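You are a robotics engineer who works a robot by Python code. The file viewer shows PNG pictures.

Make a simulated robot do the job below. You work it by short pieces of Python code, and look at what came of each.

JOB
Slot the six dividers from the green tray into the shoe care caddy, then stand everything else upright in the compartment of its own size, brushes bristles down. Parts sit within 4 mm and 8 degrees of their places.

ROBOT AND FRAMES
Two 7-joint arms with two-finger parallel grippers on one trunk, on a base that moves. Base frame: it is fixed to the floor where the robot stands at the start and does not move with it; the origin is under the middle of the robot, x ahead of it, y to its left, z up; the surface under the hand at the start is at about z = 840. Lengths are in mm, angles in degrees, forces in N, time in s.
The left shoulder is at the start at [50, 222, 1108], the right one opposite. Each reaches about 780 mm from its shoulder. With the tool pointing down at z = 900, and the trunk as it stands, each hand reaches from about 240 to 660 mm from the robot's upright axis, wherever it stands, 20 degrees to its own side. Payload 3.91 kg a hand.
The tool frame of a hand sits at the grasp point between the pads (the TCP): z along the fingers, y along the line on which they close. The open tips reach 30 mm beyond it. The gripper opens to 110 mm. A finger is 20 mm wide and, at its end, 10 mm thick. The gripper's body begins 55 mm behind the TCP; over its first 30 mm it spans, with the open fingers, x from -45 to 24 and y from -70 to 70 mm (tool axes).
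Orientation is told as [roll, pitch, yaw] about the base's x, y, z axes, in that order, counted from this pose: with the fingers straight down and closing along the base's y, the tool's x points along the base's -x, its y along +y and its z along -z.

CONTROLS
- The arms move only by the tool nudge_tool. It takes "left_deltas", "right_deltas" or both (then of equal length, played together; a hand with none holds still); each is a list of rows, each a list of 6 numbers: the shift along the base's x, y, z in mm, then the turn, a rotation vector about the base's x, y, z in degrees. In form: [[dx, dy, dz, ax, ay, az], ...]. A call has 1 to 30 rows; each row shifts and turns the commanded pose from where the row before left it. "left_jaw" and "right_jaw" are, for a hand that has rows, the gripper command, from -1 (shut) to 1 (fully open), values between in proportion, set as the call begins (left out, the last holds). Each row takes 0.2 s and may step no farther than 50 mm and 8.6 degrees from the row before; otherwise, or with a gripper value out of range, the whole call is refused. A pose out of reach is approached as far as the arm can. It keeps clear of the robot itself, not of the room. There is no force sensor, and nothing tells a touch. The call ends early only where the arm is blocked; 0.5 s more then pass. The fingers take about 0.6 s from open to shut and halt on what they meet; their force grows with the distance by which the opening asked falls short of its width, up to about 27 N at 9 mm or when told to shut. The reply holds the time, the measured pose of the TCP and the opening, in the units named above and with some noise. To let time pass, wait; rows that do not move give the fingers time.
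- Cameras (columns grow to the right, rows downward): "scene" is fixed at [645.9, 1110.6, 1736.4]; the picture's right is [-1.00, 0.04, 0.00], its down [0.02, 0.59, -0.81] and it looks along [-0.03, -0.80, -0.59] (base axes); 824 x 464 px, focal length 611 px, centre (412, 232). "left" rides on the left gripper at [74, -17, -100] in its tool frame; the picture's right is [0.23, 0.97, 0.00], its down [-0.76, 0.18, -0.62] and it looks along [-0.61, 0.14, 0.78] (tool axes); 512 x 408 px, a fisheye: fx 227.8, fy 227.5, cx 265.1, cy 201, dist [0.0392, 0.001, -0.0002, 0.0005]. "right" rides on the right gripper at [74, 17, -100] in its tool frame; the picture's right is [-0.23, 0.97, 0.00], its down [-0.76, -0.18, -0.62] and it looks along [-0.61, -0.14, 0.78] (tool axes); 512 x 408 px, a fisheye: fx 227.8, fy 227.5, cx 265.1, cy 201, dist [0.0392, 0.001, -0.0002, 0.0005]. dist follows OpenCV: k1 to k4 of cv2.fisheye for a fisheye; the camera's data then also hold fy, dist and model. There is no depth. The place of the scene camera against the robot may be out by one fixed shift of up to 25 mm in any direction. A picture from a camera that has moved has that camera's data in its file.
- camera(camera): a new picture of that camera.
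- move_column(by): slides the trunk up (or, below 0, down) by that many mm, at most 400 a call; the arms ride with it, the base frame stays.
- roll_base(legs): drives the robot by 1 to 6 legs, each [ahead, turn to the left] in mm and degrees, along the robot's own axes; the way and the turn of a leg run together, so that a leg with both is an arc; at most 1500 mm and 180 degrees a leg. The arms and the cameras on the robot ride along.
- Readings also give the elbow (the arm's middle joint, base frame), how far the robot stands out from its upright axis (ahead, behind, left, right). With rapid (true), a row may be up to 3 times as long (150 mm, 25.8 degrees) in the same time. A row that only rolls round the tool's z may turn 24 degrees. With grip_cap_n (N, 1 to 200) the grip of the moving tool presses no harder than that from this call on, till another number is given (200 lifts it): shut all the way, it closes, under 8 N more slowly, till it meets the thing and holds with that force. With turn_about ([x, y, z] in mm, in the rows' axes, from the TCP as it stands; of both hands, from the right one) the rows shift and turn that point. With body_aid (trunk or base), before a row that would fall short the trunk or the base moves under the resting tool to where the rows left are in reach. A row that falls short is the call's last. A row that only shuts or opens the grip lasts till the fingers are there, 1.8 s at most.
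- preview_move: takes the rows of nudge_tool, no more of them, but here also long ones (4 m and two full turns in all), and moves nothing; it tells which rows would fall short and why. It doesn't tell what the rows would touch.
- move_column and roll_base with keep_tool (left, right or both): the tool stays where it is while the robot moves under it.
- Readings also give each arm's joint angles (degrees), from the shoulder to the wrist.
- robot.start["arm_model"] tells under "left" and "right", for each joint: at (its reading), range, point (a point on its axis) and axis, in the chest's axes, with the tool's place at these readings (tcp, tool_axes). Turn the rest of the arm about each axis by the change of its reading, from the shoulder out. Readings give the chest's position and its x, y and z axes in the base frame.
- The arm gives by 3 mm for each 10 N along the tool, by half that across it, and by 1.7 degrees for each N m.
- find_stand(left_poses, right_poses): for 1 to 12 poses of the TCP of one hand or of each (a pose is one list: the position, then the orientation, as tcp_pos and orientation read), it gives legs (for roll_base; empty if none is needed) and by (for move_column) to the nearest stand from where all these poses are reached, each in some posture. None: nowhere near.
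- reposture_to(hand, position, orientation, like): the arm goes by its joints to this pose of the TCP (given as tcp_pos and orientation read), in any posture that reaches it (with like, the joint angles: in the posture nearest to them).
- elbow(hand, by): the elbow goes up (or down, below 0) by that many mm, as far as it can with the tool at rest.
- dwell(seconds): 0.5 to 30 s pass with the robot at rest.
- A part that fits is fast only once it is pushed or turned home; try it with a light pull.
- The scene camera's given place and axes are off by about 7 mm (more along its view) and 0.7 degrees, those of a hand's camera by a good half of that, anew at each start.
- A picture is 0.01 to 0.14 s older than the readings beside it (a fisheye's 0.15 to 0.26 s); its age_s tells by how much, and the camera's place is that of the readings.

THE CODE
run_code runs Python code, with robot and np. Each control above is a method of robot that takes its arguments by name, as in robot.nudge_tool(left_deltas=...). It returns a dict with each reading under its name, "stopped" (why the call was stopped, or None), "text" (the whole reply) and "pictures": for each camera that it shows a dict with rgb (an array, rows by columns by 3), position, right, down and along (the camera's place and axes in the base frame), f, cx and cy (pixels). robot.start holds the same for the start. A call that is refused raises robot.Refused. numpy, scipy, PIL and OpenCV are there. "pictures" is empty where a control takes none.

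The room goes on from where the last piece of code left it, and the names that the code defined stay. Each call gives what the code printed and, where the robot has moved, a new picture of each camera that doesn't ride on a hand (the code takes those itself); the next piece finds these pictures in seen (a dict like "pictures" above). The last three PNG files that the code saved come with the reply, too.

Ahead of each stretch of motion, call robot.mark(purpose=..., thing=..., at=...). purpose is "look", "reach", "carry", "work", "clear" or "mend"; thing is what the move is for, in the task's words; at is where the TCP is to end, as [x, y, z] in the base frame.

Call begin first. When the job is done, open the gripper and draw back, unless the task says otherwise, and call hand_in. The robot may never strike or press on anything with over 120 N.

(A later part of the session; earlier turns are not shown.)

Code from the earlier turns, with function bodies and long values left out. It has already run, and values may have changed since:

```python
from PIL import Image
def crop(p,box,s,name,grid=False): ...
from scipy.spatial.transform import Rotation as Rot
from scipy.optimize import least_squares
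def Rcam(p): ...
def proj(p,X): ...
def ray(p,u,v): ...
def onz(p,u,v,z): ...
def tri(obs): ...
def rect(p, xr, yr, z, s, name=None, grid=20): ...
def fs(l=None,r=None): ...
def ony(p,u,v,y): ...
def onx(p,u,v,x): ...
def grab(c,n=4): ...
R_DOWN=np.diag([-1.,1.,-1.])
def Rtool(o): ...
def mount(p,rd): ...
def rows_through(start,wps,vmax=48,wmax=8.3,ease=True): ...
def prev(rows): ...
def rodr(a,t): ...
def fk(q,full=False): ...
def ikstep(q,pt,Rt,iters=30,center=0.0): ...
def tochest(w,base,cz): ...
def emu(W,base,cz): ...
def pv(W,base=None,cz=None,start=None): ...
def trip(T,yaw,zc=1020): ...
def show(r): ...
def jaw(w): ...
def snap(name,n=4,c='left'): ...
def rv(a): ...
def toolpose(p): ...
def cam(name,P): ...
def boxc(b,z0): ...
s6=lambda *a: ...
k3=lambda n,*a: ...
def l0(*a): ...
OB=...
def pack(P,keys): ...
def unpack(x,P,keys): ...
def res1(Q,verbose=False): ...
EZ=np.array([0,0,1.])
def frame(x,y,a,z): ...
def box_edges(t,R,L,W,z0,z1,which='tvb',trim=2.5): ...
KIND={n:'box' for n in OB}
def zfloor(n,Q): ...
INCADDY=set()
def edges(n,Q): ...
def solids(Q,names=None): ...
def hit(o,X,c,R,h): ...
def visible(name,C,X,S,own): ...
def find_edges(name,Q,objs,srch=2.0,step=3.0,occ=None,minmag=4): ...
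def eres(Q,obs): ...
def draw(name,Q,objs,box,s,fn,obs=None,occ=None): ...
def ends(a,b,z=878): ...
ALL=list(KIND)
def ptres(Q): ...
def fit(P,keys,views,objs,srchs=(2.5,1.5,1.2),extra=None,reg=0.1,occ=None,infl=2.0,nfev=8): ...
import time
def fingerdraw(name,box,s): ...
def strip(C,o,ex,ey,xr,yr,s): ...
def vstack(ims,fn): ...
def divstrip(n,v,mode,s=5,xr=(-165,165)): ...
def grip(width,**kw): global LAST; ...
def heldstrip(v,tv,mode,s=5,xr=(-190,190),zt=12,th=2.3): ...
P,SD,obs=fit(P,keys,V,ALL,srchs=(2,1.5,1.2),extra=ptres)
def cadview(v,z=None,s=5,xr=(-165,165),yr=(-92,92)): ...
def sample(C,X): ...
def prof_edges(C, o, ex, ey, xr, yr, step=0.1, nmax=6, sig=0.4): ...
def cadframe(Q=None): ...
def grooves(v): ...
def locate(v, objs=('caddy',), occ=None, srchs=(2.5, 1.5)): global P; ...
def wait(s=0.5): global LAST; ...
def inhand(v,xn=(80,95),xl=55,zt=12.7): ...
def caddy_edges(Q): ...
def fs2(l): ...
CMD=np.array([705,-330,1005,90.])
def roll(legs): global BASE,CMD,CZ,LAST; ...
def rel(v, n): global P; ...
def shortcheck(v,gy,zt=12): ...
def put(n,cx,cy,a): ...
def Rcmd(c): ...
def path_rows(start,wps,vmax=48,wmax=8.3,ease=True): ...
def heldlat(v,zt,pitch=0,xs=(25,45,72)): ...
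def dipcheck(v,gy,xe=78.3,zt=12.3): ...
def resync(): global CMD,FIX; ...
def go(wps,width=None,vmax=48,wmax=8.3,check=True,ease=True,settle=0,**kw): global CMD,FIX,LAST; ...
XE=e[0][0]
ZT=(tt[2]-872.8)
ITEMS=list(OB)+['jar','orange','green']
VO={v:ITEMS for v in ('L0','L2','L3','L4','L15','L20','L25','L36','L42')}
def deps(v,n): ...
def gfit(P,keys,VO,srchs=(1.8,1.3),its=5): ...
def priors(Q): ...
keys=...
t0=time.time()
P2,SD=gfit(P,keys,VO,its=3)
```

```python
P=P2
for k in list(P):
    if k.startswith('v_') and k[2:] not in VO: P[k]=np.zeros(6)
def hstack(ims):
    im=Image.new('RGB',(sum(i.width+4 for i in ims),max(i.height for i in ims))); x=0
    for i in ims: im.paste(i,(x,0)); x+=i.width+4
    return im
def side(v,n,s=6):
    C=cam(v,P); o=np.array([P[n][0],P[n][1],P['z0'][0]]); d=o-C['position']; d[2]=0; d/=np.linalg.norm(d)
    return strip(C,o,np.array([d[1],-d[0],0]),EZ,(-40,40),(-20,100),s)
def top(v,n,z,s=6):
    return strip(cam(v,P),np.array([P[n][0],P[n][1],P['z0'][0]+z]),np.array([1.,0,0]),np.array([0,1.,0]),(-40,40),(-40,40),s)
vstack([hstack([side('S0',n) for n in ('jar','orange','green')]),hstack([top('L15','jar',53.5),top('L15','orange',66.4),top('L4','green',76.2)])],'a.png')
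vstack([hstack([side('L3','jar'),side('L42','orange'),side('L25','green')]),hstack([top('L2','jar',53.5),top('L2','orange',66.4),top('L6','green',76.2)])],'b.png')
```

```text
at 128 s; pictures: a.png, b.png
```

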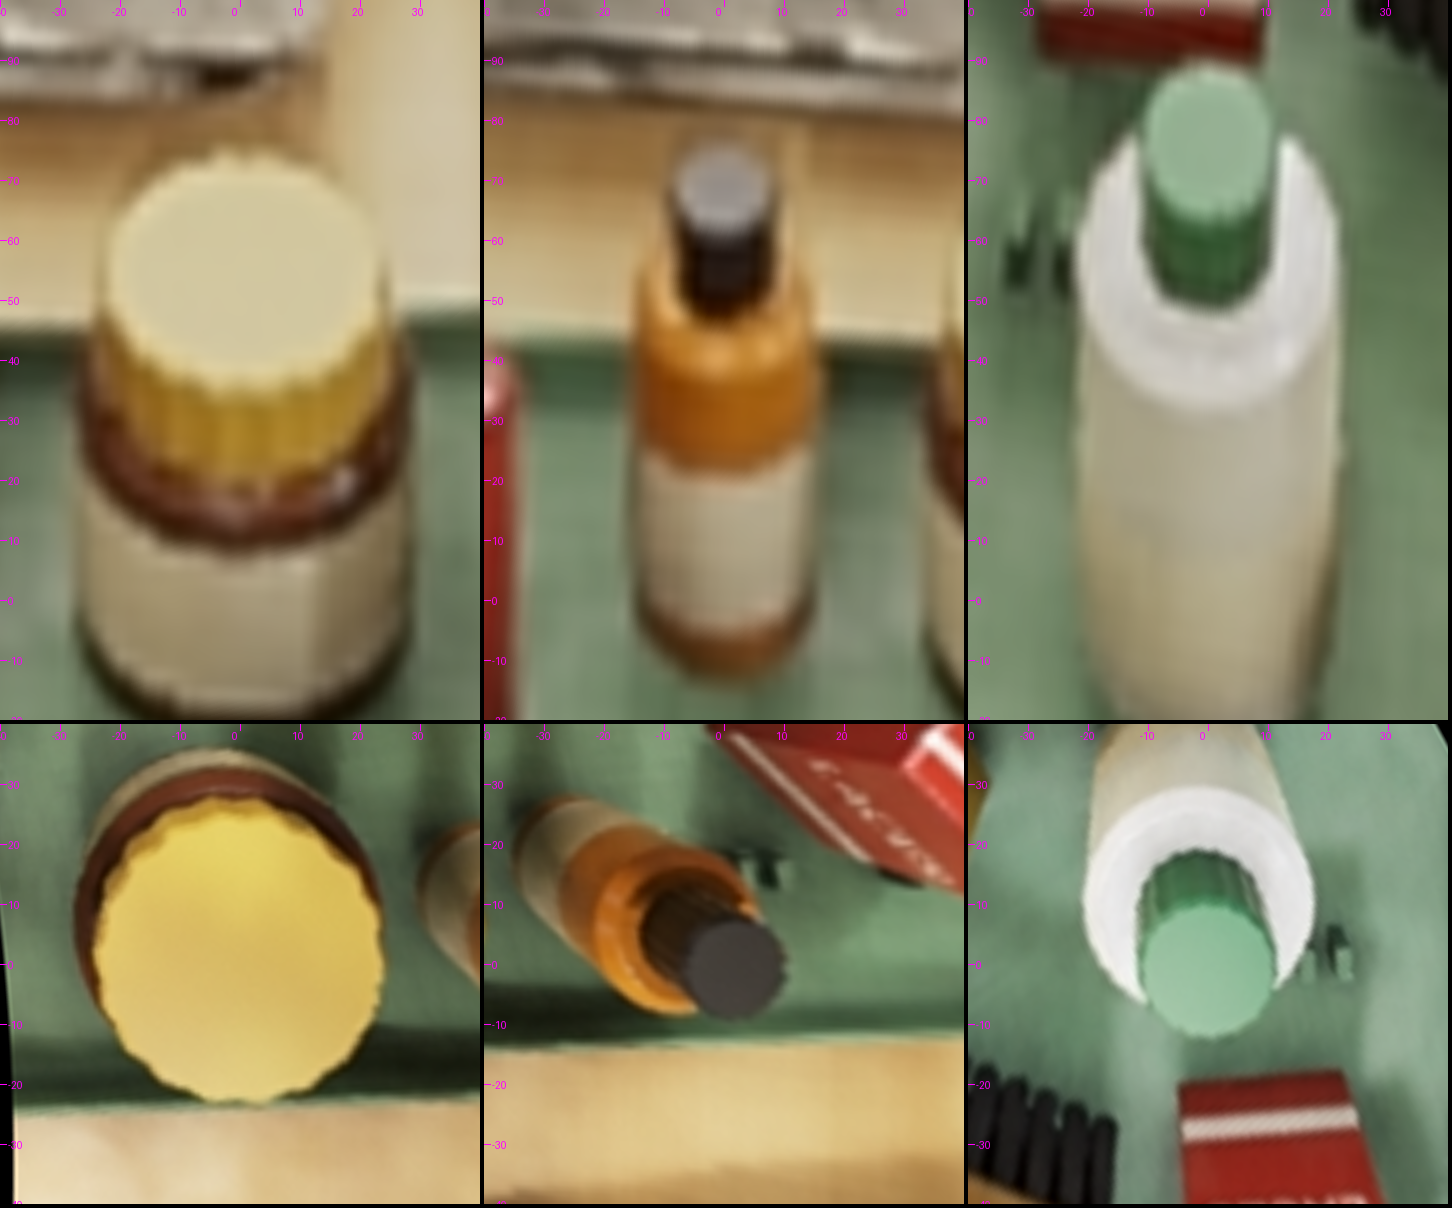

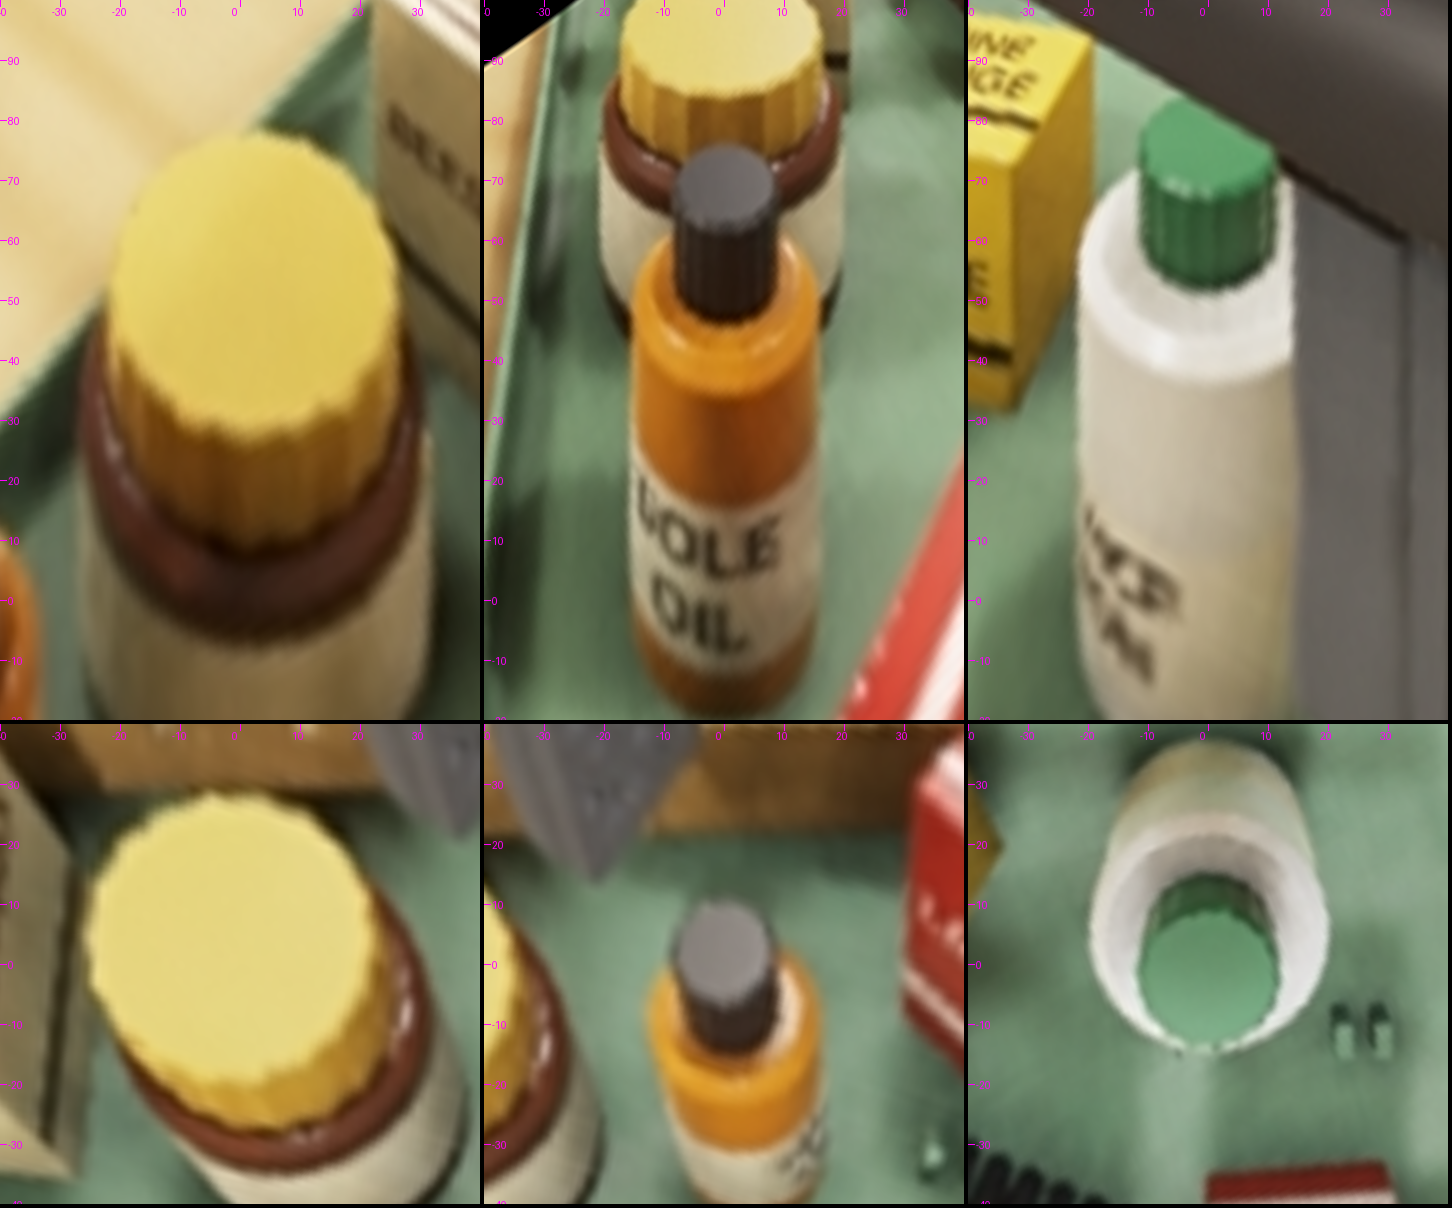

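```python
BASE=np.array([95.2,-175.6,-63.65]); CZ=1108.
CX={'A':-51.0,'B':6.2,'C':57.2}; CY={1:122.35,2:40.2,3:-31.05,4:-77.2,5:-128.3}
def cell(c):
    t,R=cadframe(); return (t+R@[CX[c[0]],CY[int(c[1])],0])[:2]
def pv5(W,base=None,label=''):
    b=BASE if base is None else np.array(base,float); Z=[CMD]
    for w in W:
        w=np.array(list(w)+[0]*(5-len(w)),float); dh=BASE[2]-b[2]
        Z.append(np.r_[(rv([0,0,dh])@(w[:3]-[b[0],b[1],0])+[BASE[0],BASE[1],0]),w[3]+dh,w[4]])
    Z=np.array(Z); D=[[*(b_-a)[:3].tolist(),*np.degrees(Rot.from_matrix(Rcmd(b_)@Rcmd(a).T).as_rotvec()).tolist()] for a,b_ in zip(Z[:-1],Z[1:])]
    try: tx=robot.preview_move(left_deltas=D)['text']
    except Exception as e: tx='ERR '+str(e)
    print(label,tx.replace('left hand would fall short: ','').replace(' (1 is at the shoulder)','')[:110]); return tx.startswith('every')
def trip(n,yp,c,yc,pitch=0,base=None,zg=910,mid=(700,-100)):
    x,y=P[n][:2]; q=cell(c)
    return pv5([[650,-440,1000,CMD[3],0],[*mid,1005,(yp+CMD[3])/2,pitch/2],[x,y,975,yp,pitch],[x,y,zg,yp,pitch],[x,y,995,yp,pitch],[*mid,1005,(yp+yc)/2,pitch],[*q,995,yc,pitch],[*q,zg+7,yc,pitch]],base,f'{n} {yp}->{c} {yc} p{pitch}:')
trip('purple',93,'C3',0); trip('purple',183,'C3',90); trip('purple',93,'C3',0,-10)
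trip('suede2',115.6,'B5',90); trip('suede2',115.6,'B5',90,-8);trip('suede2',205.6,'B5',180); trip('suede2',115.6,'C4',0,-8)
trip('suede1',108,'C4',0); trip('laces1',46.5,'A5',90); trip('heel',95,'A3',90)
trip('orange',60,'C5',-30+0,-10);trip('orange',60,'C5',0,-12); trip('jar',45,'B4',45); trip('wax',83.5,'B3',0); trip('wax',173.5,'B3',90)
trip('sponge1',14,'A4',90); trip('bigbrush',156.5,'B2',0); trip('narrowbrush',115.8,'C2',90); trip('brownbrush',7.7,'A2',90); trip('laces2',95,'C1',0,-10)
M=(72,-132,-50); print('M')
trip('purple',183,'C3',90,base=M); trip('sponge1',14,'A4',90,base=M); trip('bigbrush',156.5,'B2',0,base=M); trip('narrowbrush',115.8,'C2',90,base=M); trip('brownbrush',7.7,'A2',90,base=M);trip('brownbrush',187.7,'A2',90,base=M)
trip('wax',83.5,'B3',0,base=M); trip('sponge2',117,'B1',90,base=M); trip('laces2',95,'C1',0,base=M); trip('green',45,'A1',45,-15,base=M); trip('jar',45,'B4',-45,-12,base=M);
```

```text
purple 93->C3 0 p0: row 3, 4, 5, 6 (row 3: joint 2, 6 at its end; short by 374.0 mm and 30.0 degrees; another posture of the arm r
purple 183->C3 90 p0: row 3, 4, 5, 6 (row 3: joint 2, 6 at its end; short by 373.0 mm and 59.0 degrees; another posture of the arm r
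purple 93->C3 0 p-10: row 3, 4, 5, 6 (row 3: joint 2, 6 at its end; short by 377.0 mm and 30.0 degrees; another posture of the arm r
suede2 115.6->B5 90 p0: row 3, 4, 5, 6 (row 3: joint 2, 6 at its end; short by 312.0 mm and 34.0 degrees; another posture of the arm r
suede2 115.6->B5 90 p-8: row 3, 4, 5, 6 (row 3: joint 2, 6 at its end; short by 308.0 mm and 33.0 degrees; another posture of the arm r
suede2 205.6->B5 180 p0: row 3, 4, 5, 6 (row 3: joint 2, 6 at its end; short by 310.0 mm and 58.0 degrees; another posture of the arm r
suede2 115.6->C4 0 p-8: row 3, 4, 5, 6 (row 3: joint 2, 6 at its end; short by 308.0 mm and 33.0 degrees; another posture of the arm r
suede1 108->C4 0 p0: every row is in reach
laces1 46.5->A5 90 p0: every row is in reach
heel 95->A3 90 p0: every row is in reach
orange 60->C5 -30 p-10: every row is in reach
orange 60->C5 0 p-12: every row is in reach
jar 45->B4 45 p0: row 4, 5 (row 4: joint 2, 6 at its end; short by 65.0 mm and 0.0 degrees; another posture of the arm reaches t
wax 83.5->B3 0 p0: row 3, 4, 5, 6 (row 3: joint 2, 6 at its end; short by 74.0 mm and 12.0 degrees; another posture of the arm re
wax 173.5->B3 90 p0: row 3, 4, 5, 6 (row 3: joint 2, 6 at its end; short by 73.0 mm and 25.0 degrees; another posture of the arm re
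sponge1 14->A4 90 p0: row 3, 4, 5, 6 (row 3: joint 2, 6 at its end; short by 115.0 mm and 3.0 degrees; another posture of the arm re
bigbrush 156.5->B2 0 p0: every row is in reach
narrowbrush 115.8->C2 90 p0: row 3, 4, 5, 6 (row 3: joint 2, 6 at its end; short by 244.0 mm and 31.0 degrees; another posture of the arm r
brownbrush 7.7->A2 90 p0: row 3, 4, 5, 6 (row 3: joint 2, 6 at its end; short by 168.0 mm and 2.0 degrees; another posture of the arm re
laces2 95->C1 0 p-10: every row is in reach
M
purple 183->C3 90 p0: row 7, 8 (row 7: the arm is stretched; short by 39.0 mm and 5.0 degrees; no clear posture reaches the last pos
sponge1 14->A4 90 p0: every row is in reach
bigbrush 156.5->B2 0 p0: every row is in reach
narrowbrush 115.8->C2 90 p0: every row is in reach
brownbrush 7.7->A2 90 p0: row 4 (row 4: joint 2, 6 at its end; short by 29.0 mm and 0.0 degrees; another posture of the arm reaches the 
brownbrush 187.7->A2 90 p0: row 4 (row 4: joint 2, 6 at its end; short by 29.0 mm and 0.0 degrees; another posture of the arm reaches the 
wax 83.5->B3 0 p0: every row is in reach
sponge2 117->B1 90 p0: every row is in reach
laces2 95->C1 0 p0: every row is in reach
green 45->A1 45 p-15: every row is in reach
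jar 45->B4 -45 p-12: every row is in reach
at 128 s; pictures: scene
```

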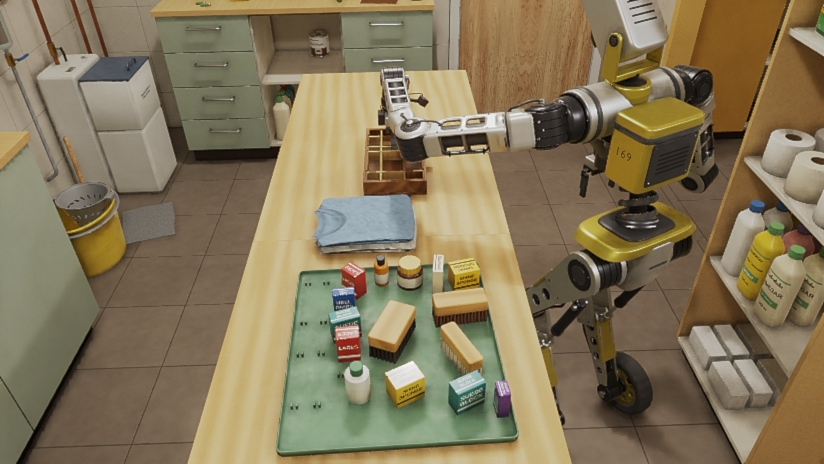

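```python
def shoulder(b=None):
    b=BASE if b is None else b; return np.array(b[:2])+(rv([0,0,b[2]])@[50,222,0])[:2]
def arc(a,b,z,base=None,n=None,rmin=430):
    # waypoints between a and b (x,y,z,yaw,pitch), polar about the shoulder, at height z
    s=shoulder(base); a=np.array(a,float); b=np.array(b,float)
    pa=a[:2]-s; pb=b[:2]-s; aa,ab=np.arctan2(pa[1],pa[0]),np.arctan2(pb[1],pb[0]); ra,rb=np.linalg.norm(pa),np.linalg.norm(pb)
    n=n or max(1,int(abs(ab-aa)/np.radians(22))); h=np.radians((BASE if base is None else base)[2]); out=[]
    for k in range(1,n+1):
        f=k/(n+1); an=aa+(ab-aa)*f
        # straight chord, pushed out where the shoulder joint needs it
        d=np.array([np.cos(an),np.sin(an)]); e=pb-pa; rc=(pa[0]*e[1]-pa[1]*e[0])/(d[0]*e[1]-d[1]*e[0])
        hb=141-np.degrees(an-h); need=586*np.cos(np.radians(np.clip(hb,0,90)))
        r=min(max(rc,need,min(rmin,ra+(rb-ra)*f)),565)
        out.append([*(s+d*r),z,a[3]+(b[3]-a[3])*f,a[4]+(b[4]-a[4])*f])
    return out
def trip(n,yp,c,yc,pitch=0,base=None,zg=915):
    x,y=P[n][:2]; q=cell(c); A=[650,-440,990,CMD[3],0]; B=[x,y,965,yp,pitch]; B2=[x,y,985,yp,pitch]; Cc=[*q,985,yc,pitch]
    return pv5([A]+arc(A,B,1000,base)+[B,[x,y,zg,yp,pitch],B2]+arc(B2,Cc,1005,base)+[Cc,[*q,zg+7,yc,pitch]],base,f'{n} {yp}->{c} {yc} p{pitch}:')
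trip('purple',93,'C3',0); trip('purple',183,'C3',90); trip('purple',93,'C3',0,-6)
trip('suede2',115.6,'B5',90); trip('suede2',115.6,'B5',90,-6);trip('suede2',205.6,'B5',180); trip('suede2',115.6,'C4',0,-6); trip('suede2',205.6,'C4',90,0)
trip('jar',45,'B4',45); trip('narrowbrush',115.8,'C2',90)
for M in ((72,-132,-50),(70,-130,-45),(75,-140,-47)):
    print(M,shoulder(M))
    trip('sponge1',14,'A4',90,base=M); trip('narrowbrush',115.8,'C2',90,base=M); trip('brownbrush',7.7,'A2',90,base=M);trip('wax',83.5,'B3',0,base=M); trip('laces2',95,'C1',0,base=M); trip('sponge2',117,'B1',90,base=M);trip('jar',45,'B4',-45,-12,base=M)
```

```text
purple 93->C3 0 p0: every row is in reach
purple 183->C3 90 p0: every row is in reach
purple 93->C3 0 p-6: every row is in reach
suede2 115.6->B5 90 p0: every row is in reach
suede2 115.6->B5 90 p-6: every row is in reach
suede2 205.6->B5 180 p0: every row is in reach
suede2 115.6->C4 0 p-6: every row is in reach
suede2 205.6->C4 90 p0: every row is in reach
jar 45->B4 45 p0: row 5, 6, 7 (row 5: joint 2, 6 at its end; short by 3.0 mm and 0.0 degrees; another posture of the arm reaches
narrowbrush 115.8->C2 90 p0: row 6, 7, 8, 9 (row 6: joint 2, 6 at its end; short by 121.0 mm and 15.0 degrees; another posture of the arm r
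(72, -132, -50) [274.2 -27.6]
sponge1 14->A4 90 p0: every row is in reach
narrowbrush 115.8->C2 90 p0: every row is in reach
brownbrush 7.7->A2 90 p0: row 7 (row 7: joint 2, 6 at its end; short by 25.0 mm and 0.0 degrees; another posture of the arm reaches the 
wax 83.5->B3 0 p0: every row is in reach
laces2 95->C1 0 p0: every row is in reach
sponge2 117->B1 90 p0: every row is in reach
jar 45->B4 -45 p-12: every row is in reach
(70, -130, -45) [262.33  -8.38]
sponge1 14->A4 90 p0: row 11, 12 (row 11: the arm is stretched; short by 18.0 mm and 1.0 degrees; no clear posture reaches the last 
narrowbrush 115.8->C2 90 p0: every row is in reach
brownbrush 7.7->A2 90 p0: every row is in reach
wax 83.5->B3 0 p0: row 11, 12 (row 11: the arm is stretched; short by 16.0 mm and 1.0 degrees; no clear posture reaches the last 
laces2 95->C1 0 p0: every row is in reach
sponge2 117->B1 90 p0: every row is in reach
jar 45->B4 -45 p-12: row 9, 10 (row 9: the arm is stretched; short by 10.0 mm and 1.0 degrees; no clear posture reaches the last po
(75, -140, -47) [271.46 -25.16]
sponge1 14->A4 90 p0: every row is in reach
narrowbrush 115.8->C2 90 p0: every row is in reach
brownbrush 7.7->A2 90 p0: every row is in reach
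wax 83.5->B3 0 p0: every row is in reach
laces2 95->C1 0 p0: every row is in reach
sponge2 117->B1 90 p0: every row is in reach
jar 45->B4 -45 p-12: every row is in reach
at 128 s; pictures: scene
```

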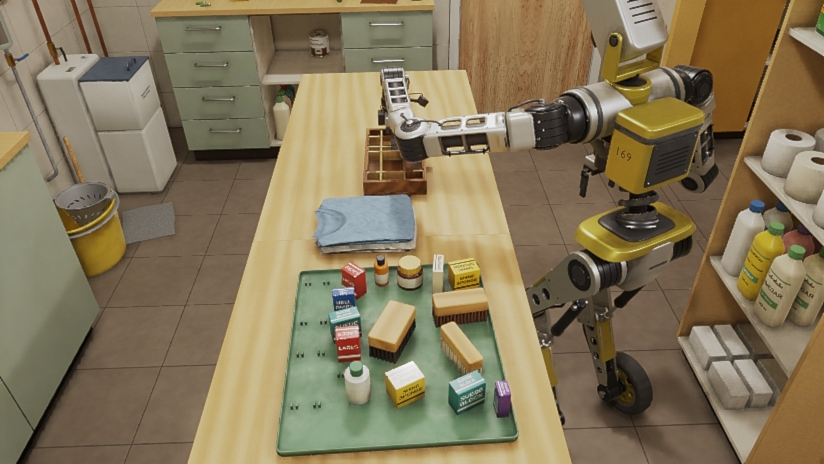

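```python
CYL={'jar':(23.7,40.),'orange':(8.25,54.),'green':(11.2,63.)}
P['jar'][3:]=[56,56,54.3]; P['orange'][3:]=[30,30,68.3]; P['green'][3:]=[42,42,76.8]
def objpose(n,Q):
    if 'T_'+n in Q: T=Q['T_'+n]; return T[:3],rv([T[3],T[4],0])@rv([0,0,T[5]])
    b=Q[n]; return frame(b[0],b[1],b[2],zfloor(n,Q))
def edges(n,Q):
    k=KIND[n]
    if k=='caddy': return caddy_edges(Q)
    b=Q[n]; t,R=objpose(n,Q)
    if k=='box': return box_edges(t,R,b[3],b[4],0,b[5])
    if k=='brush': return box_edges(t,R,b[3],b[4],Q['hb'][0],b[5]-1,'tb')
    if k=='long': d=Q['dl']; return box_edges(t,R,d[0],Q['th'][0],0,d[1],'tb')
    if k=='short': d=Q['ds']; return box_edges(t,R,d[0],Q['th'][0],0,d[1],'tb')
    if k=='cyl':
        r=CYL[n][0]; N=int(2*np.pi*r/3); E=[]
        for a in np.arange(N)*2*np.pi/N:
            u=np.array([np.cos(a),np.sin(a),0]); w=np.array([-u[1],u[0],0]); c=u*r+EZ*b[5]; E.append((c-3*w,c+3*w,u,EZ))
        E=np.array(E)@R.T; E[:,:2]+=t; return E
GONE=set()
def solids(Q,names=None):
    S=[]
    for n in (names or KIND):
        k=KIND[n]
        if k=='caddy':
            x,y,a,W,L,zt,wall,zf=Q['caddy']; t,R=frame(x,y,a,0)
            for s in (1,-1):
                S.append((n,t+R@[s*(W-wall)/2,0,(zt+840)/2],R,np.array([wall/2,L/2,(zt-840)/2])))
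                S.append((n,t+R@[0,s*(L-wall)/2,(zt+840)/2],R,np.array([W/2,wall/2,(zt-840)/2])))
            continue
        b=Q[n]; t,R=objpose(n,Q)
        if k=='cyl':
            r,hb=CYL[n]
            for a in (0,30,60):
                S.append((n,t+R@[0,0,hb/2],R@rv([0,0,a]),np.array([b[3]*.37,b[3]*.37,hb/2]))); S.append((n,t+R@[0,0,(hb+b[5])/2],R@rv([0,0,a]),np.array([r*.74,r*.74,(b[5]-hb)/2])))
            continue
        d={'long':lambda:(Q['dl'][0],Q['th'][0],Q['dl'][1]),'short':lambda:(Q['ds'][0],Q['th'][0],Q['ds'][1])}.get(k,lambda:b[3:6])()
        S.append((n,t+R@[0,0,d[2]/2],R,np.array(d)/2))
    return S
def fingerpts(w):
    pts=[]
    for s in (1,-1):
        for z in np.arange(-55,30.1,2.5):
            th=10.5 if z>=10 else 17+ (10-z)*.1; hw=10 if z>=10 else 12
            for x in np.linspace(-hw,hw,7):
                for y in np.linspace(0,th,4): pts.append([x,s*(w/2+y),z])
    for x in np.linspace(-45,24,12):
        for y in np.linspace(-70,70,20): pts.append([x,y,-55])
    for x in (55,70,90):
        for y in (-35,-17,0): pts.append([x,y,-78])
    return np.array(pts)
def clearance(c,w,skip=(),Q=None,names=None):
    Q=Q or P; X=np.array(c[:3])+fingerpts(w)@(Rcmd(c)@R_DOWN).T; out={}
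    for n,o,R,h in solids(Q,names):
        if n in skip: continue
        q=np.abs((X-o)@R)-h; d=(np.linalg.norm(np.maximum(q,0),axis=1)+np.minimum(q.max(1),0)).min(); out[n]=min(out.get(n,1e9),d)
    return [(k,round(float(v),1)) for k,v in sorted(out.items(),key=lambda a:a[1])[:3]]
# name: cell, pick yaw, place yaw, pitch, gripped width, overlap
PLAN=[('laces1','A5',46.5,90,0,42,16),('suede1','C4',108,0,0,56,14),('suede2','B5',205.6,180,0,30,14),('purple','C3',182.9,90,0,30,16),('heel','A3',95,90,0,42,18),
('orange','C5',60,-30,-10,16.5,11),('brownbrush','A2',7.7,90,0,42,14),('narrowbrush','C2',115.8,90,0,30,14),('bigbrush','B2',156.5,0,0,106,14),('wax','B3',83.5,0,0,20,8),
('sponge1','A4',14.2,90,0,42,12),('sponge2','B1',117.4,90,0,56,12),('laces2','C1',95.4,90,0,30,10.5),('jar','B4',45,-45,-12,47.5,11),('green','A1',45,45,-15,22.5,11)]
def tcp_for(n,xy,zf,yaw,pitch,ov):
    tip=np.array([xy[0],xy[1],zf+P[n][5]-ov]); ax=Rcmd([0,0,0,yaw,pitch])@[0,0,-1.]
    tip=tip+ax*0; c=tip-ax*30
    mid=tip-ax*ov/2; c[:2]-=mid[:2]-np.array(xy)   # contact patch centred on the item
    return np.r_[c,yaw,pitch]
Q={k:np.array(v) for k,v in P.items()}; keep=set(INCADDY)
for n,c,yp,yc,pt,w,ov in PLAN:
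    a=clearance(tcp_for(n,Q[n][:2],Q['z0'][0],yp,pt,ov),min(w+14,110),(n,),Q)
    b=clearance(tcp_for(n,cell(c),Q['zc'][0],yc,pt,ov),min(w+8,110),(n,),Q)
    Q[n][:3]=[*cell(c),Q[n][2]+yc-yp]; INCADDY.add(n)
    print(n,c,'final yaw %.0f'%Q[n][2],'pick',a,'place',b)
INCADDY.clear(); INCADDY.update(keep)
```

```text
laces1 A5 final yaw 0 pick [('heel', 30.0), ('orange', 35.4), ('suede1', 66.8)] place [('caddy', 13.4), ('long1', 17.1), ('s1', 18.4)]
suede1 C4 final yaw -90 pick [('bigbrush', 19.6), ('heel', 25.2), ('laces2', 25.2)] place [('caddy', 10.1), ('s1', 11.1), ('s2', 11.1)]
suede2 B5 final yaw 0 pick [('narrowbrush', 14.6), ('purple', 21.0), ('sponge2', 47.2)] place [('caddy', 7.3), ('s1', 11.0), ('long2', 22.2)]
purple C3 final yaw -180 pick [('narrowbrush', 34.4), ('sponge2', 115.2), ('brownbrush', 160.7)] place [('suede1', 8.8), ('caddy', 9.5), ('long2', 13.3)]
heel A3 final yaw 0 pick [('bigbrush', 47.6), ('orange', 78.4), ('laces2', 81.5)] place [('caddy', 17.3), ('long1', 21.1), ('s4', 21.1)]
orange C5 final yaw -90 pick [('jar', 10.6), ('wax', 77.4), ('bigbrush', 93.7)] place [('suede1', 0.6), ('suede2', 4.0), ('caddy', 22.1)]
brownbrush A2 final yaw 90 pick [('narrowbrush', 23.5), ('wax', 27.0), ('sponge1', 31.2)] place [('caddy', 7.4), ('long1', 11.1), ('s3', 46.1)]
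narrowbrush C2 final yaw -90 pick [('sponge2', 59.4), ('bigbrush', 77.0), ('green', 124.9)] place [('caddy', 7.3), ('long2', 11.1), ('s3', 45.7)]
bigbrush B2 final yaw -90 pick [('laces2', 24.9), ('green', 48.3), ('sponge2', 50.1)] place [('s3', 11.0), ('s4', 11.0), ('s2', 21.6)]
wax B3 final yaw -0 pick [('sponge1', 5.9), ('jar', 10.3), ('laces2', 180.0)] place [('bigbrush', 1.7), ('purple', 25.7), ('suede1', 25.8)]
sponge1 A4 final yaw 90 pick [('jar', 69.5), ('sponge2', 214.1), ('laces2', 222.7)] place [('caddy', 5.1), ('long1', 8.8), ('s2', 20.9)]
sponge2 B1 final yaw -0 pick [('green', 13.3), ('laces2', 86.4), ('jar', 226.2)] place [('long1', 9.1), ('long2', 9.1), ('caddy', 14.0)]
laces2 C1 final yaw -0 pick [('green', 64.4), ('jar', 181.0), ('caddy', 486.0)] place [('sponge2', 1.6), ('bigbrush', 18.9), ('caddy', 18.9)]
jar B4 final yaw -90 pick [('green', 256.3), ('caddy', 265.4), ('sponge2', 277.4)] place [('wax', -1.7), ('suede1', 1.0), ('suede2', 1.1)]
green A1 final yaw 0 pick [('caddy', 559.7), ('long2', 567.8), ('sponge2', 568.0)] place [('brownbrush', 9.6), ('sponge2', 17.5), ('bigbrush', 18.3)]
at 128 s; pictures: none, as the robot has not moved
```

```python
print(CMD,BASE)
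p=snap('sc_now',4,'scene')
from PIL import Image
Image.fromarray(p['rgb']).resize((1648,928),Image.LANCZOS).save('/tmp/sc.png')
```

```text
[ 649.7 -466.8  890.     0.     0. ] [  95.2  -175.6   -63.65]
at 128 s; pictures: sc.png
```

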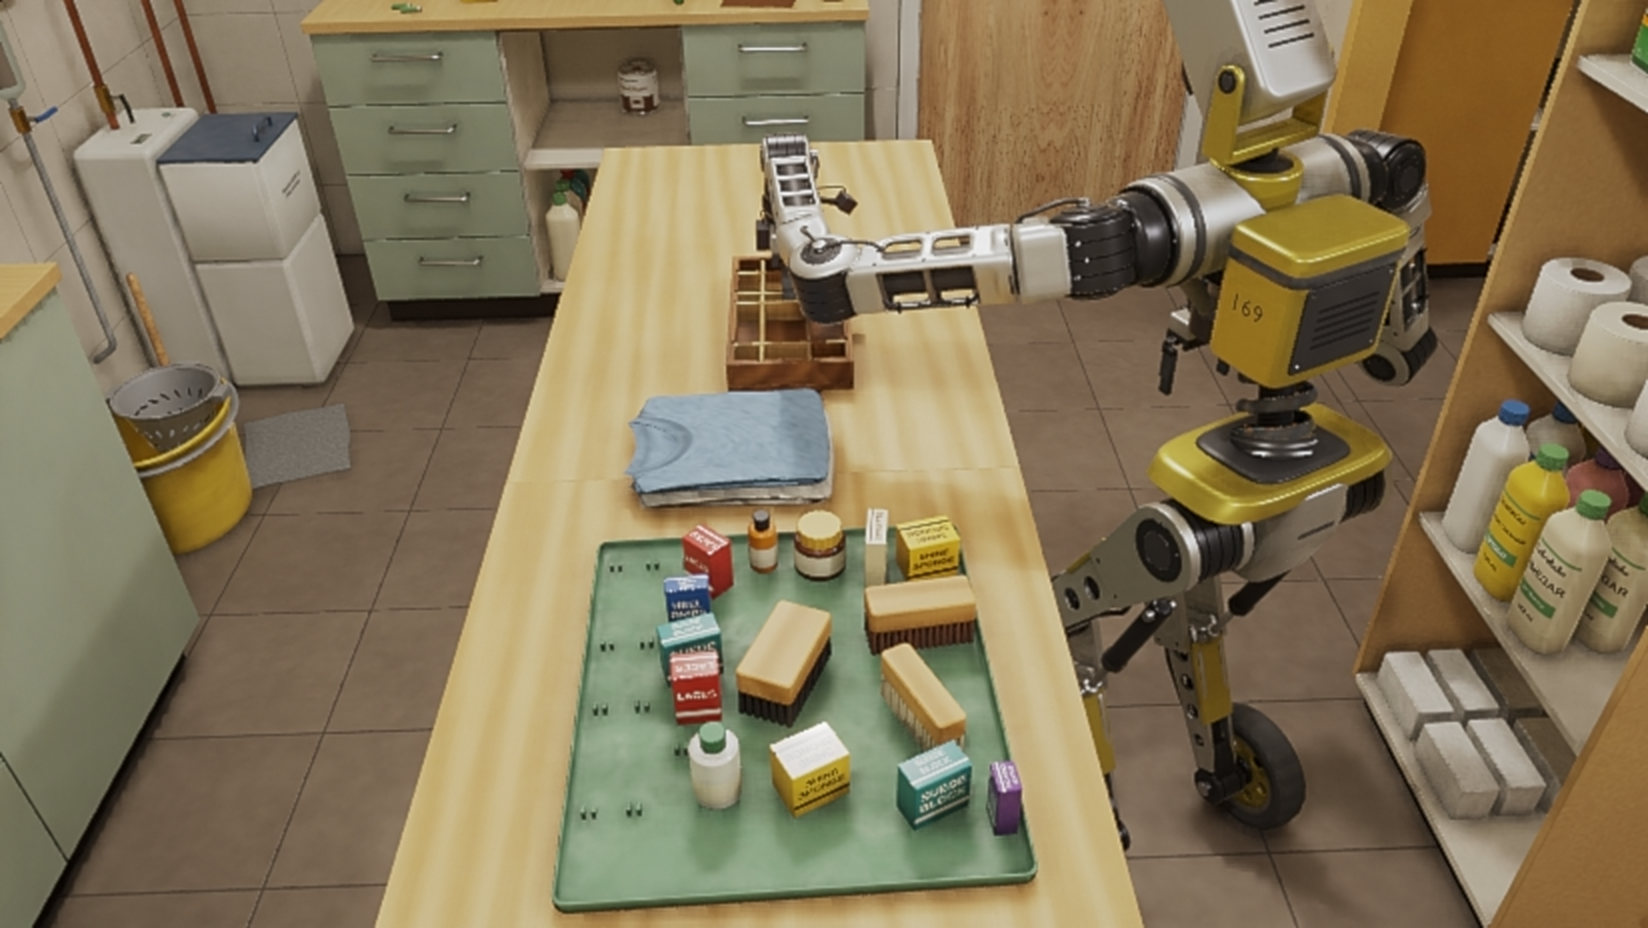

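```python
PL={p[0]:list(p) for p in PLAN}
def pickpose(n):
    _,c,yp,yc,pit,w,ov=PL[n]; return tcp_for(n,P[n][:2],P['z0'][0],yp,pit,ov)
def placepose(n):
    _,c,yp,yc,pit,w,ov=PL[n]; return tcp_for(n,cell(c),P['zc'][0],yc,pit,ov)
def up(c,dz=None,z=None):
    c=np.array(c,float).copy(); c[2]=z if z is not None else c[2]+dz; return c
g=pickpose('laces1'); print(g,clearance(g,56,skip=['laces1']))
robot.mark(purpose='clear',thing='short divider',at=[float(CMD[0]),float(CMD[1]),945.])
grip(14)
pre=up(g,z=958)
robot.mark(purpose='reach',thing='laces box',at=[float(v) for v in g[:3]])
a=up(CMD,z=945)
W=[a]+arc(a,pre,985)+[up(pre,dz=14),pre]
print(np.round(W))
go(W,settle=2)
p=snap('la_pre')
d=rel('la_pre','laces1')
draw('la_pre',P,['laces1','heel','orange','jar'],(100,60,420,380),3,'/tmp/a.png',occ=ALL)
```

```text
[742.17 113.22 919.75  46.5    0.  ] [('heel', 30.0), ('orange', 35.4), ('suede1', 66.8)]
t 128.6 tcp [650.8, -466.5, 891.3] ori [-0.2, -0.2, -0.1] w 13.9 q [69.1, 53.4, -62.3, 77.9, -104.6, 97.4, -95.9] elb [601.8, -184.5, 1049.4] cz 1107.1 stop None
[[ 650. -467.  945.    0.    0.]
 [ 699. -319.  985.   12.    0.]
 [ 742. -186.  985.   23.    0.]
 [ 740.  -46.  985.   35.    0.]
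 [ 742.  113.  972.   46.    0.]
 [ 742.  113.  958.   46.    0.]]
18 rows; cmd [742.17 113.22 958.    46.5    0.  ]
t 132.5 tcp [741.4, 111.0, 960.8] ori [0.2, 0.0, 46.6] w 13.9 q [73.8, 130.5, -83.5, 75.6, -78.3, 87.0, -124.4] elb [455.9, 137.5, 1165.4] cz 1111.0 stop None
laces1 n 52 med 0.29 was [742.17 113.22 -43.46] now [742.63 113.78 -43.29] sd [0.22 0.28 0.99] | obj - tool [0.96 2.24] tool z 960.9 yaw 46.59
at 133 s; pictures: scene, a.png
```

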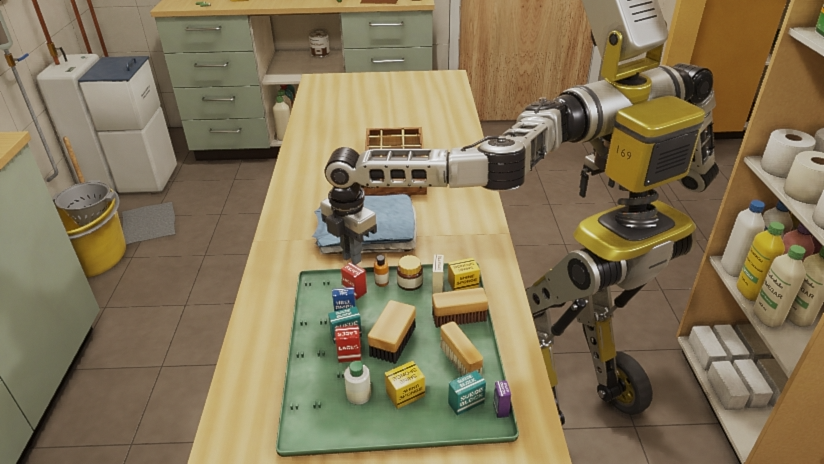

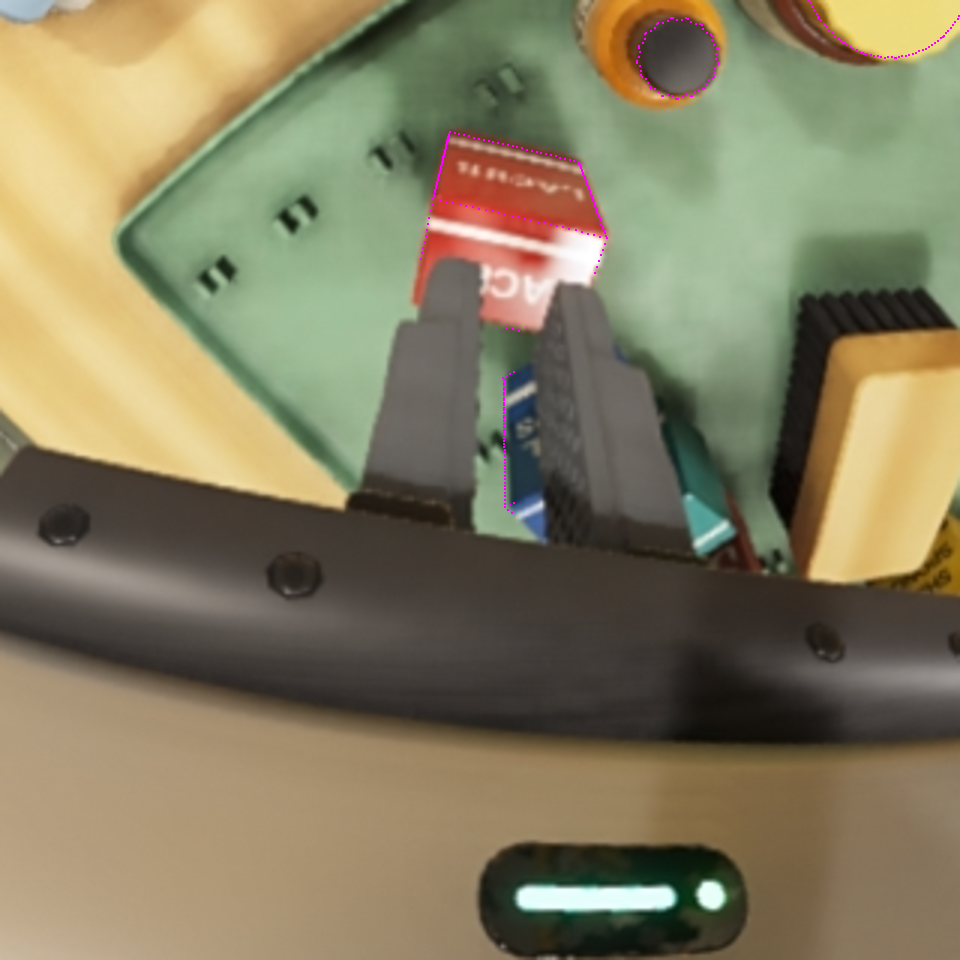

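```python
def descend_grip(n,view,d,extra=14,dz=0,vmax=13):
    _,c,yp,yc,pit,w,ov=PL[n]
    tt,Rt=cam(view,P)['tool']; g=pickpose(n)
    tgt=CMD.copy(); tgt[:3]+=g[:3]-tt; tgt[:2]-=0.5*Rt[:2,1]; tgt[2]+=dz
    print('clearance',clearance(g,w+extra,skip=[n]),'target',tgt)
    mid=tgt.copy(); mid[2]=CMD[2]-0.4*(CMD[2]-tgt[2])
    go([mid,tgt],width=min(110,w+extra),vmax=vmax)
descend_grip('laces1','la_pre',d)
grip(0)
p=snap('la_grip')
draw('la_grip',P,['laces1'],(100,60,420,380),3,'/tmp/a.png',occ=ALL)
```

```text
clearance [('heel', 29.3), ('orange', 36.2), ('suede1', 66.2)] target [743.5  115.12 916.82  46.5    0.  ]
5 rows; cmd [743.5  115.12 916.82  46.5    0.  ]
t 134.0 tcp [744.0, 113.3, 918.3] ori [0.0, 0.2, 46.5] w 56.3 q [76.6, 129.1, -91.4, 75.1, -78.7, 81.0, -124.9] elb [459.7, 137.4, 1148.7] cz 1111.0 stop None
t 134.9 tcp [744.1, 113.2, 918.3] ori [0.0, 0.1, 46.5] w 41.3 q [76.6, 129.1, -91.4, 75.1, -78.7, 81.0, -124.9] elb [459.7, 137.4, 1148.7] cz 1111.0 stop None
at 135 s; pictures: scene, a.png
```

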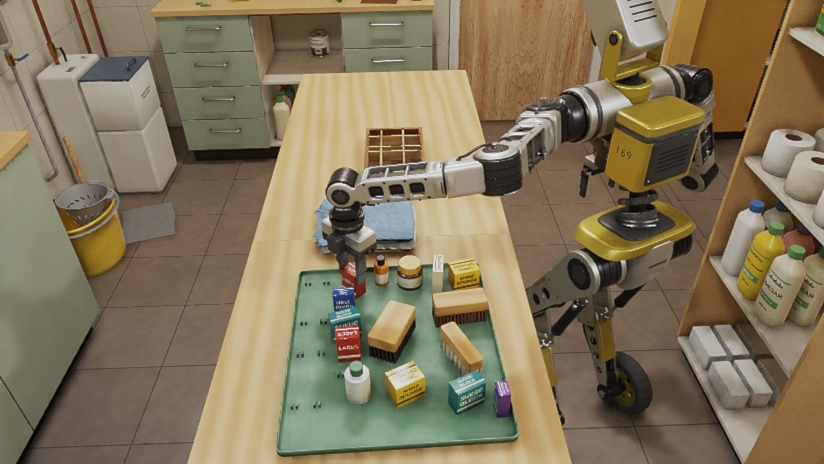

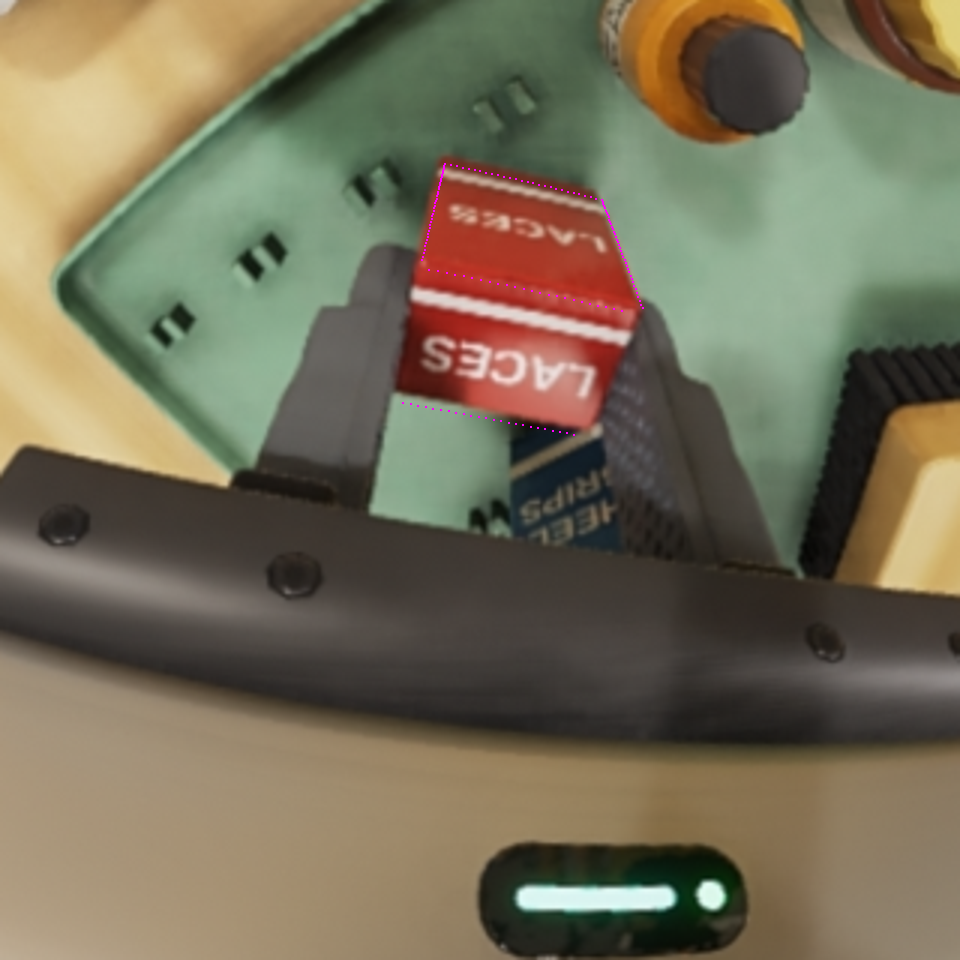

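```python
HELD={}
def inhand(v,n):
    rel(v,n); t,Rt=cam(v,P)['tool']; o,R=objpose(n,P)
    HELD[n]=(Rt.T@(o-t),Rt.T@R); print('in hand',HELD[n][0])
def setT(v,n):
    t,Rt=cam(v,P)['tool']; o=t+Rt@HELD[n][0]; R=Rt@HELD[n][1]
    yaw=np.degrees(np.arctan2(R[1,0],R[0,0])); r=np.degrees(Rot.from_matrix(R@rv([0,0,-yaw])).as_rotvec())
    P['T_'+n]=np.r_[o,r[:2],yaw+r[2]]
def placed_occ(): return ['caddy']+[k for k in KIND if k in INCADDY]
DIVS=['long1','long2','s1','s2','s3','s4']
def fitheld(v,n,sig=(1.5,1.5,1.0,1.0,1.0,1.0),srs=(2.5,1.5,1.5)):
    setT(v,n); k='T_'+n; b0=P[k].copy(); sig=np.array(sig)
    t,Rt=cam(v,P)['tool']; top0=objpose(n,P)[0]+objpose(n,P)[1]@[0,0,P[n][5]-6]
    for sr in srs:
        obs=find_edges(v,P,[n],sr,occ=[n]+placed_occ())
        def f(x):
            Q=dict(P); Q[k]=x; e=eres(Q,obs); e=np.sign(e)*np.sqrt(np.log1p(e**2))
            o,R=objpose(n,Q); top=o+R@[0,0,P[n][5]-6]
            return np.r_[e/2,(top-top0)/sig[:3],(x[3:]-b0[3:])/sig[3:]]
        s=least_squares(f,P[k]); P[k]=s.x
    e=eres(P,obs); sd=np.sqrt(np.diag(np.linalg.inv(s.jac.T@s.jac)))
    print(n,'held fit n',len(e),'med %.2f'%(np.median(np.abs(e))*.45),'change',P[k]-b0,'sd',sd)
def hover_measure(v,n,box=(100,60,420,380)):
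    p=snap(v); P['v_'+v]=np.zeros(6); setT(v,n)
    occ=placed_occ()+[n]
    for i in range(2):
        setT(v,n); locate(v,['caddy']+DIVS,occ=occ)
    fitheld(v,n)
    T=P['T_'+n]; c=PL[n][1]; e=cell(c)-T[:2]
    dy=0 if KIND[n]=='cyl' else (P['caddy'][2]-T[5]+45)%90-45
    print('=> move by',e,'yaw by %.2f'%dy,'tilt',T[3:5],'bottom z %.1f'%T[2],'down %.1f'%(T[2]-P['zc'][0]))
    draw(v,P,['caddy']+DIVS+[n],box,3,'/tmp/a.png',occ=occ)
    return e,dy,T[2]-P['zc'][0]
def carry_path(n,zb=930,hb=892,base=None):
    _,c,yp,yc,pit,w,ov=PL[n]
    q=placepose(n); off=Rcmd(q)@R_DOWN@HELD[n][0]     # tcp -> item bottom centre
    h=q.copy(); h[:2]=cell(c)-off[:2]; h[2]=hb-off[2]
    zt=zb-off[2]
    a=up(CMD,z=max(CMD[2]+45,zt-22)); b=up(h,z=zt-8)
    return [a]+arc(a,b,zt,base)+[b,h]
inhand('la_grip','laces1')
W=carry_path('laces1',zb=935); print(np.round(W,1))
robot.mark(purpose='carry',thing='laces box',at=[float(v) for v in placepose('laces1')[:3]])
go(W,settle=3)
e,dy,dz=hover_measure('la_hov','laces1')
```

```text
laces1 n 81 med 0.31 was [742.63 113.78 -43.29] now [742.67 111.35 -45.37] sd [0.15 0.2  0.67] | obj - tool [-1.29 -1.65] tool z 918.3 yaw 46.52
in hand [ 1.97 -0.17 75.53]
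[[ 743.5  115.1  988.5   46.5    0. ]
 [ 742.5  -64.3 1010.5   57.4    0. ]
 [ 734.2 -223.2 1010.5   68.2    0. ]
 [ 668.7 -368.2 1010.5   79.1    0. ]
 [ 600.3 -547.4 1002.5   90.     0. ]
 [ 600.3 -547.4  967.5   90.     0. ]]
21 rows; cmd [ 600.27 -547.37  967.53   90.      0.  ]
t 139.2 tcp [603.1, -548.9, 969.3] ori [0.1, -0.2, 90.0] w 41.3 q [87.7, 38.3, -75.0, 64.3, -97.5, 101.5, -1.3] elb [577.0, -263.8, 1104.7] cz 1109.9 stop None
la_hov n 494 med 0.16 dv [-0.68 -0.49  0.32  0.01  0.02 -0.04] sd [0.22 0.16 0.24] | tool in caddy [ -49.32 -127.48] z 969.3 yaw 89.97 tilt [-0.12  0.15]
la_hov n 493 med 0.16 dv [-0.68 -0.49  0.33  0.01  0.02 -0.04] sd [0.23 0.16 0.25] | tool in caddy [ -49.33 -127.48] z 969.3 yaw 89.97 tilt [-0.12  0.14]
laces1 held fit n 82 med 0.25 change [ 0.11 -0.63 -0.49 -0.77 -0.32  0.53] sd [0.41 0.3  0.58 0.26 0.51 0.6 ]
=> move by [-1.79  1.59] yaw by 1.39 tilt [-0.54 -0.18] bottom z 893.3 down 43.0
at 139 s; pictures: scene, a.png
```

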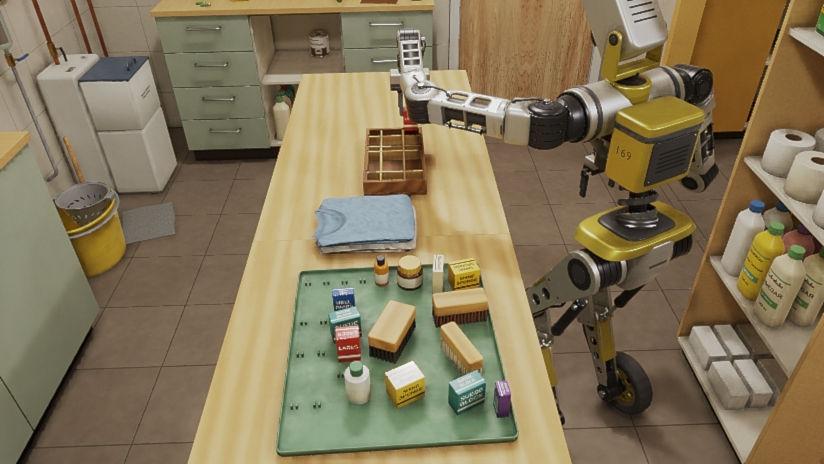

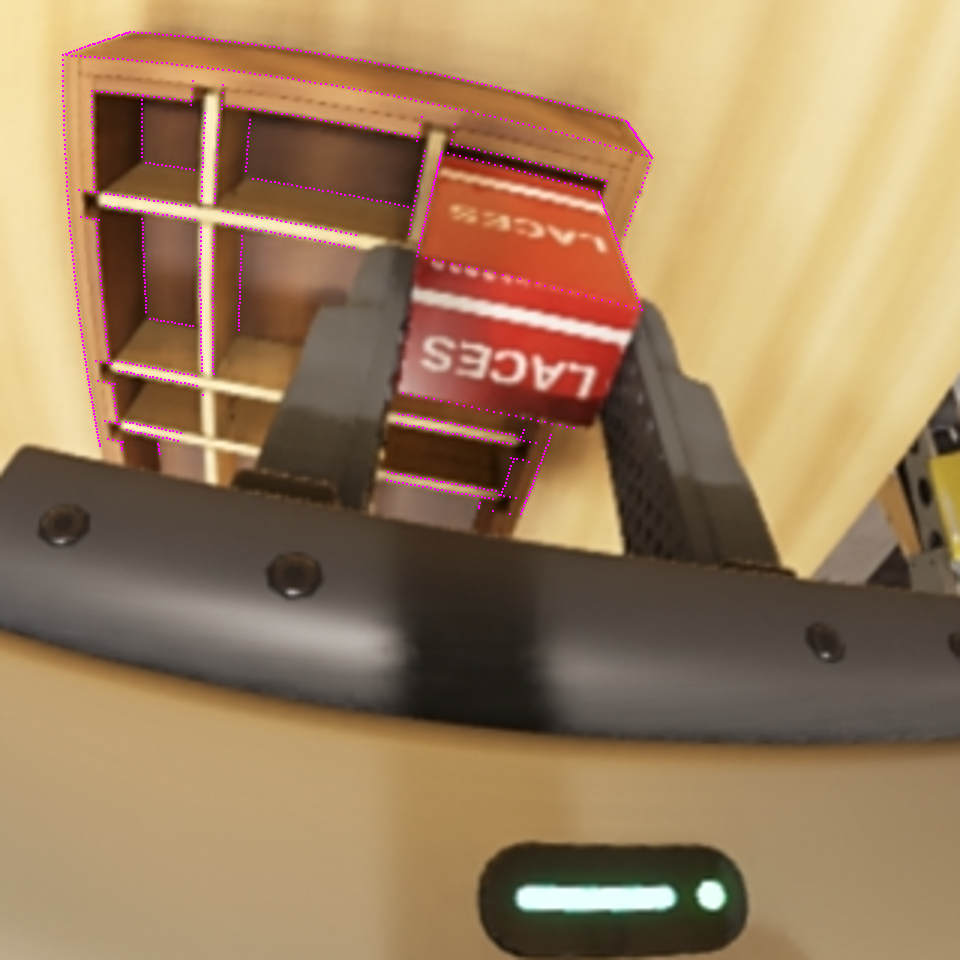

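```python
def snapyaw(n):
    # flat faces between the pads: the item's sides are square to the hand
    o,R=HELD[n]; 
    if KIND[n]=='cyl': return
    Rp=(Rcmd([0,0,0,0,CMD[4]])@R_DOWN); Rw=Rp@R
    a=np.degrees(np.arctan2(Rw[1,0],Rw[0,0])); a2=np.round(a/90)*90
    HELD[n]=(o,Rp.T@rv([0,0,a2]))
snapyaw('laces1')
t=CMD.copy(); t[:2]+=e; t[2]-=7
go([t],vmax=8,settle=2)
e,dy,dz=hover_measure('la_hov2','laces1',box=(180,70,360,250))
```

```text
3 rows; cmd [ 598.47 -545.78  960.53   90.      0.  ]
t 139.9 tcp [599.3, -547.3, 961.7] ori [0.1, -0.1, 90.0] w 41.3 q [86.8, 38.8, -75.0, 65.8, -97.6, 100.8, -0.5] elb [578.7, -264.9, 1104.0] cz 1109.9 stop None
la_hov2 n 494 med 0.17 dv [ 0.07 -0.3   0.56  0.02  0.   -0.06] sd [0.22 0.15 0.24] | tool in caddy [ -51.92 -126.26] z 962.9 yaw 89.89 tilt [-0.08  0.06]
la_hov2 n 494 med 0.17 dv [ 0.07 -0.3   0.56  0.02  0.   -0.06] sd [0.22 0.15 0.24] | tool in caddy [ -51.92 -126.26] z 962.9 yaw 89.89 tilt [-0.08  0.06]
laces1 held fit n 79 med 0.17 change [-0.25 -0.39 -0.9  -0.5  -0.02 -0.18] sd [0.43 0.26 0.55 0.24 0.57 0.56]
=> move by [1.1  0.24] yaw by 0.29 tilt [-0.44  0.07] bottom z 886.4 down 36.2
at 140 s; pictures: scene, a.png
```

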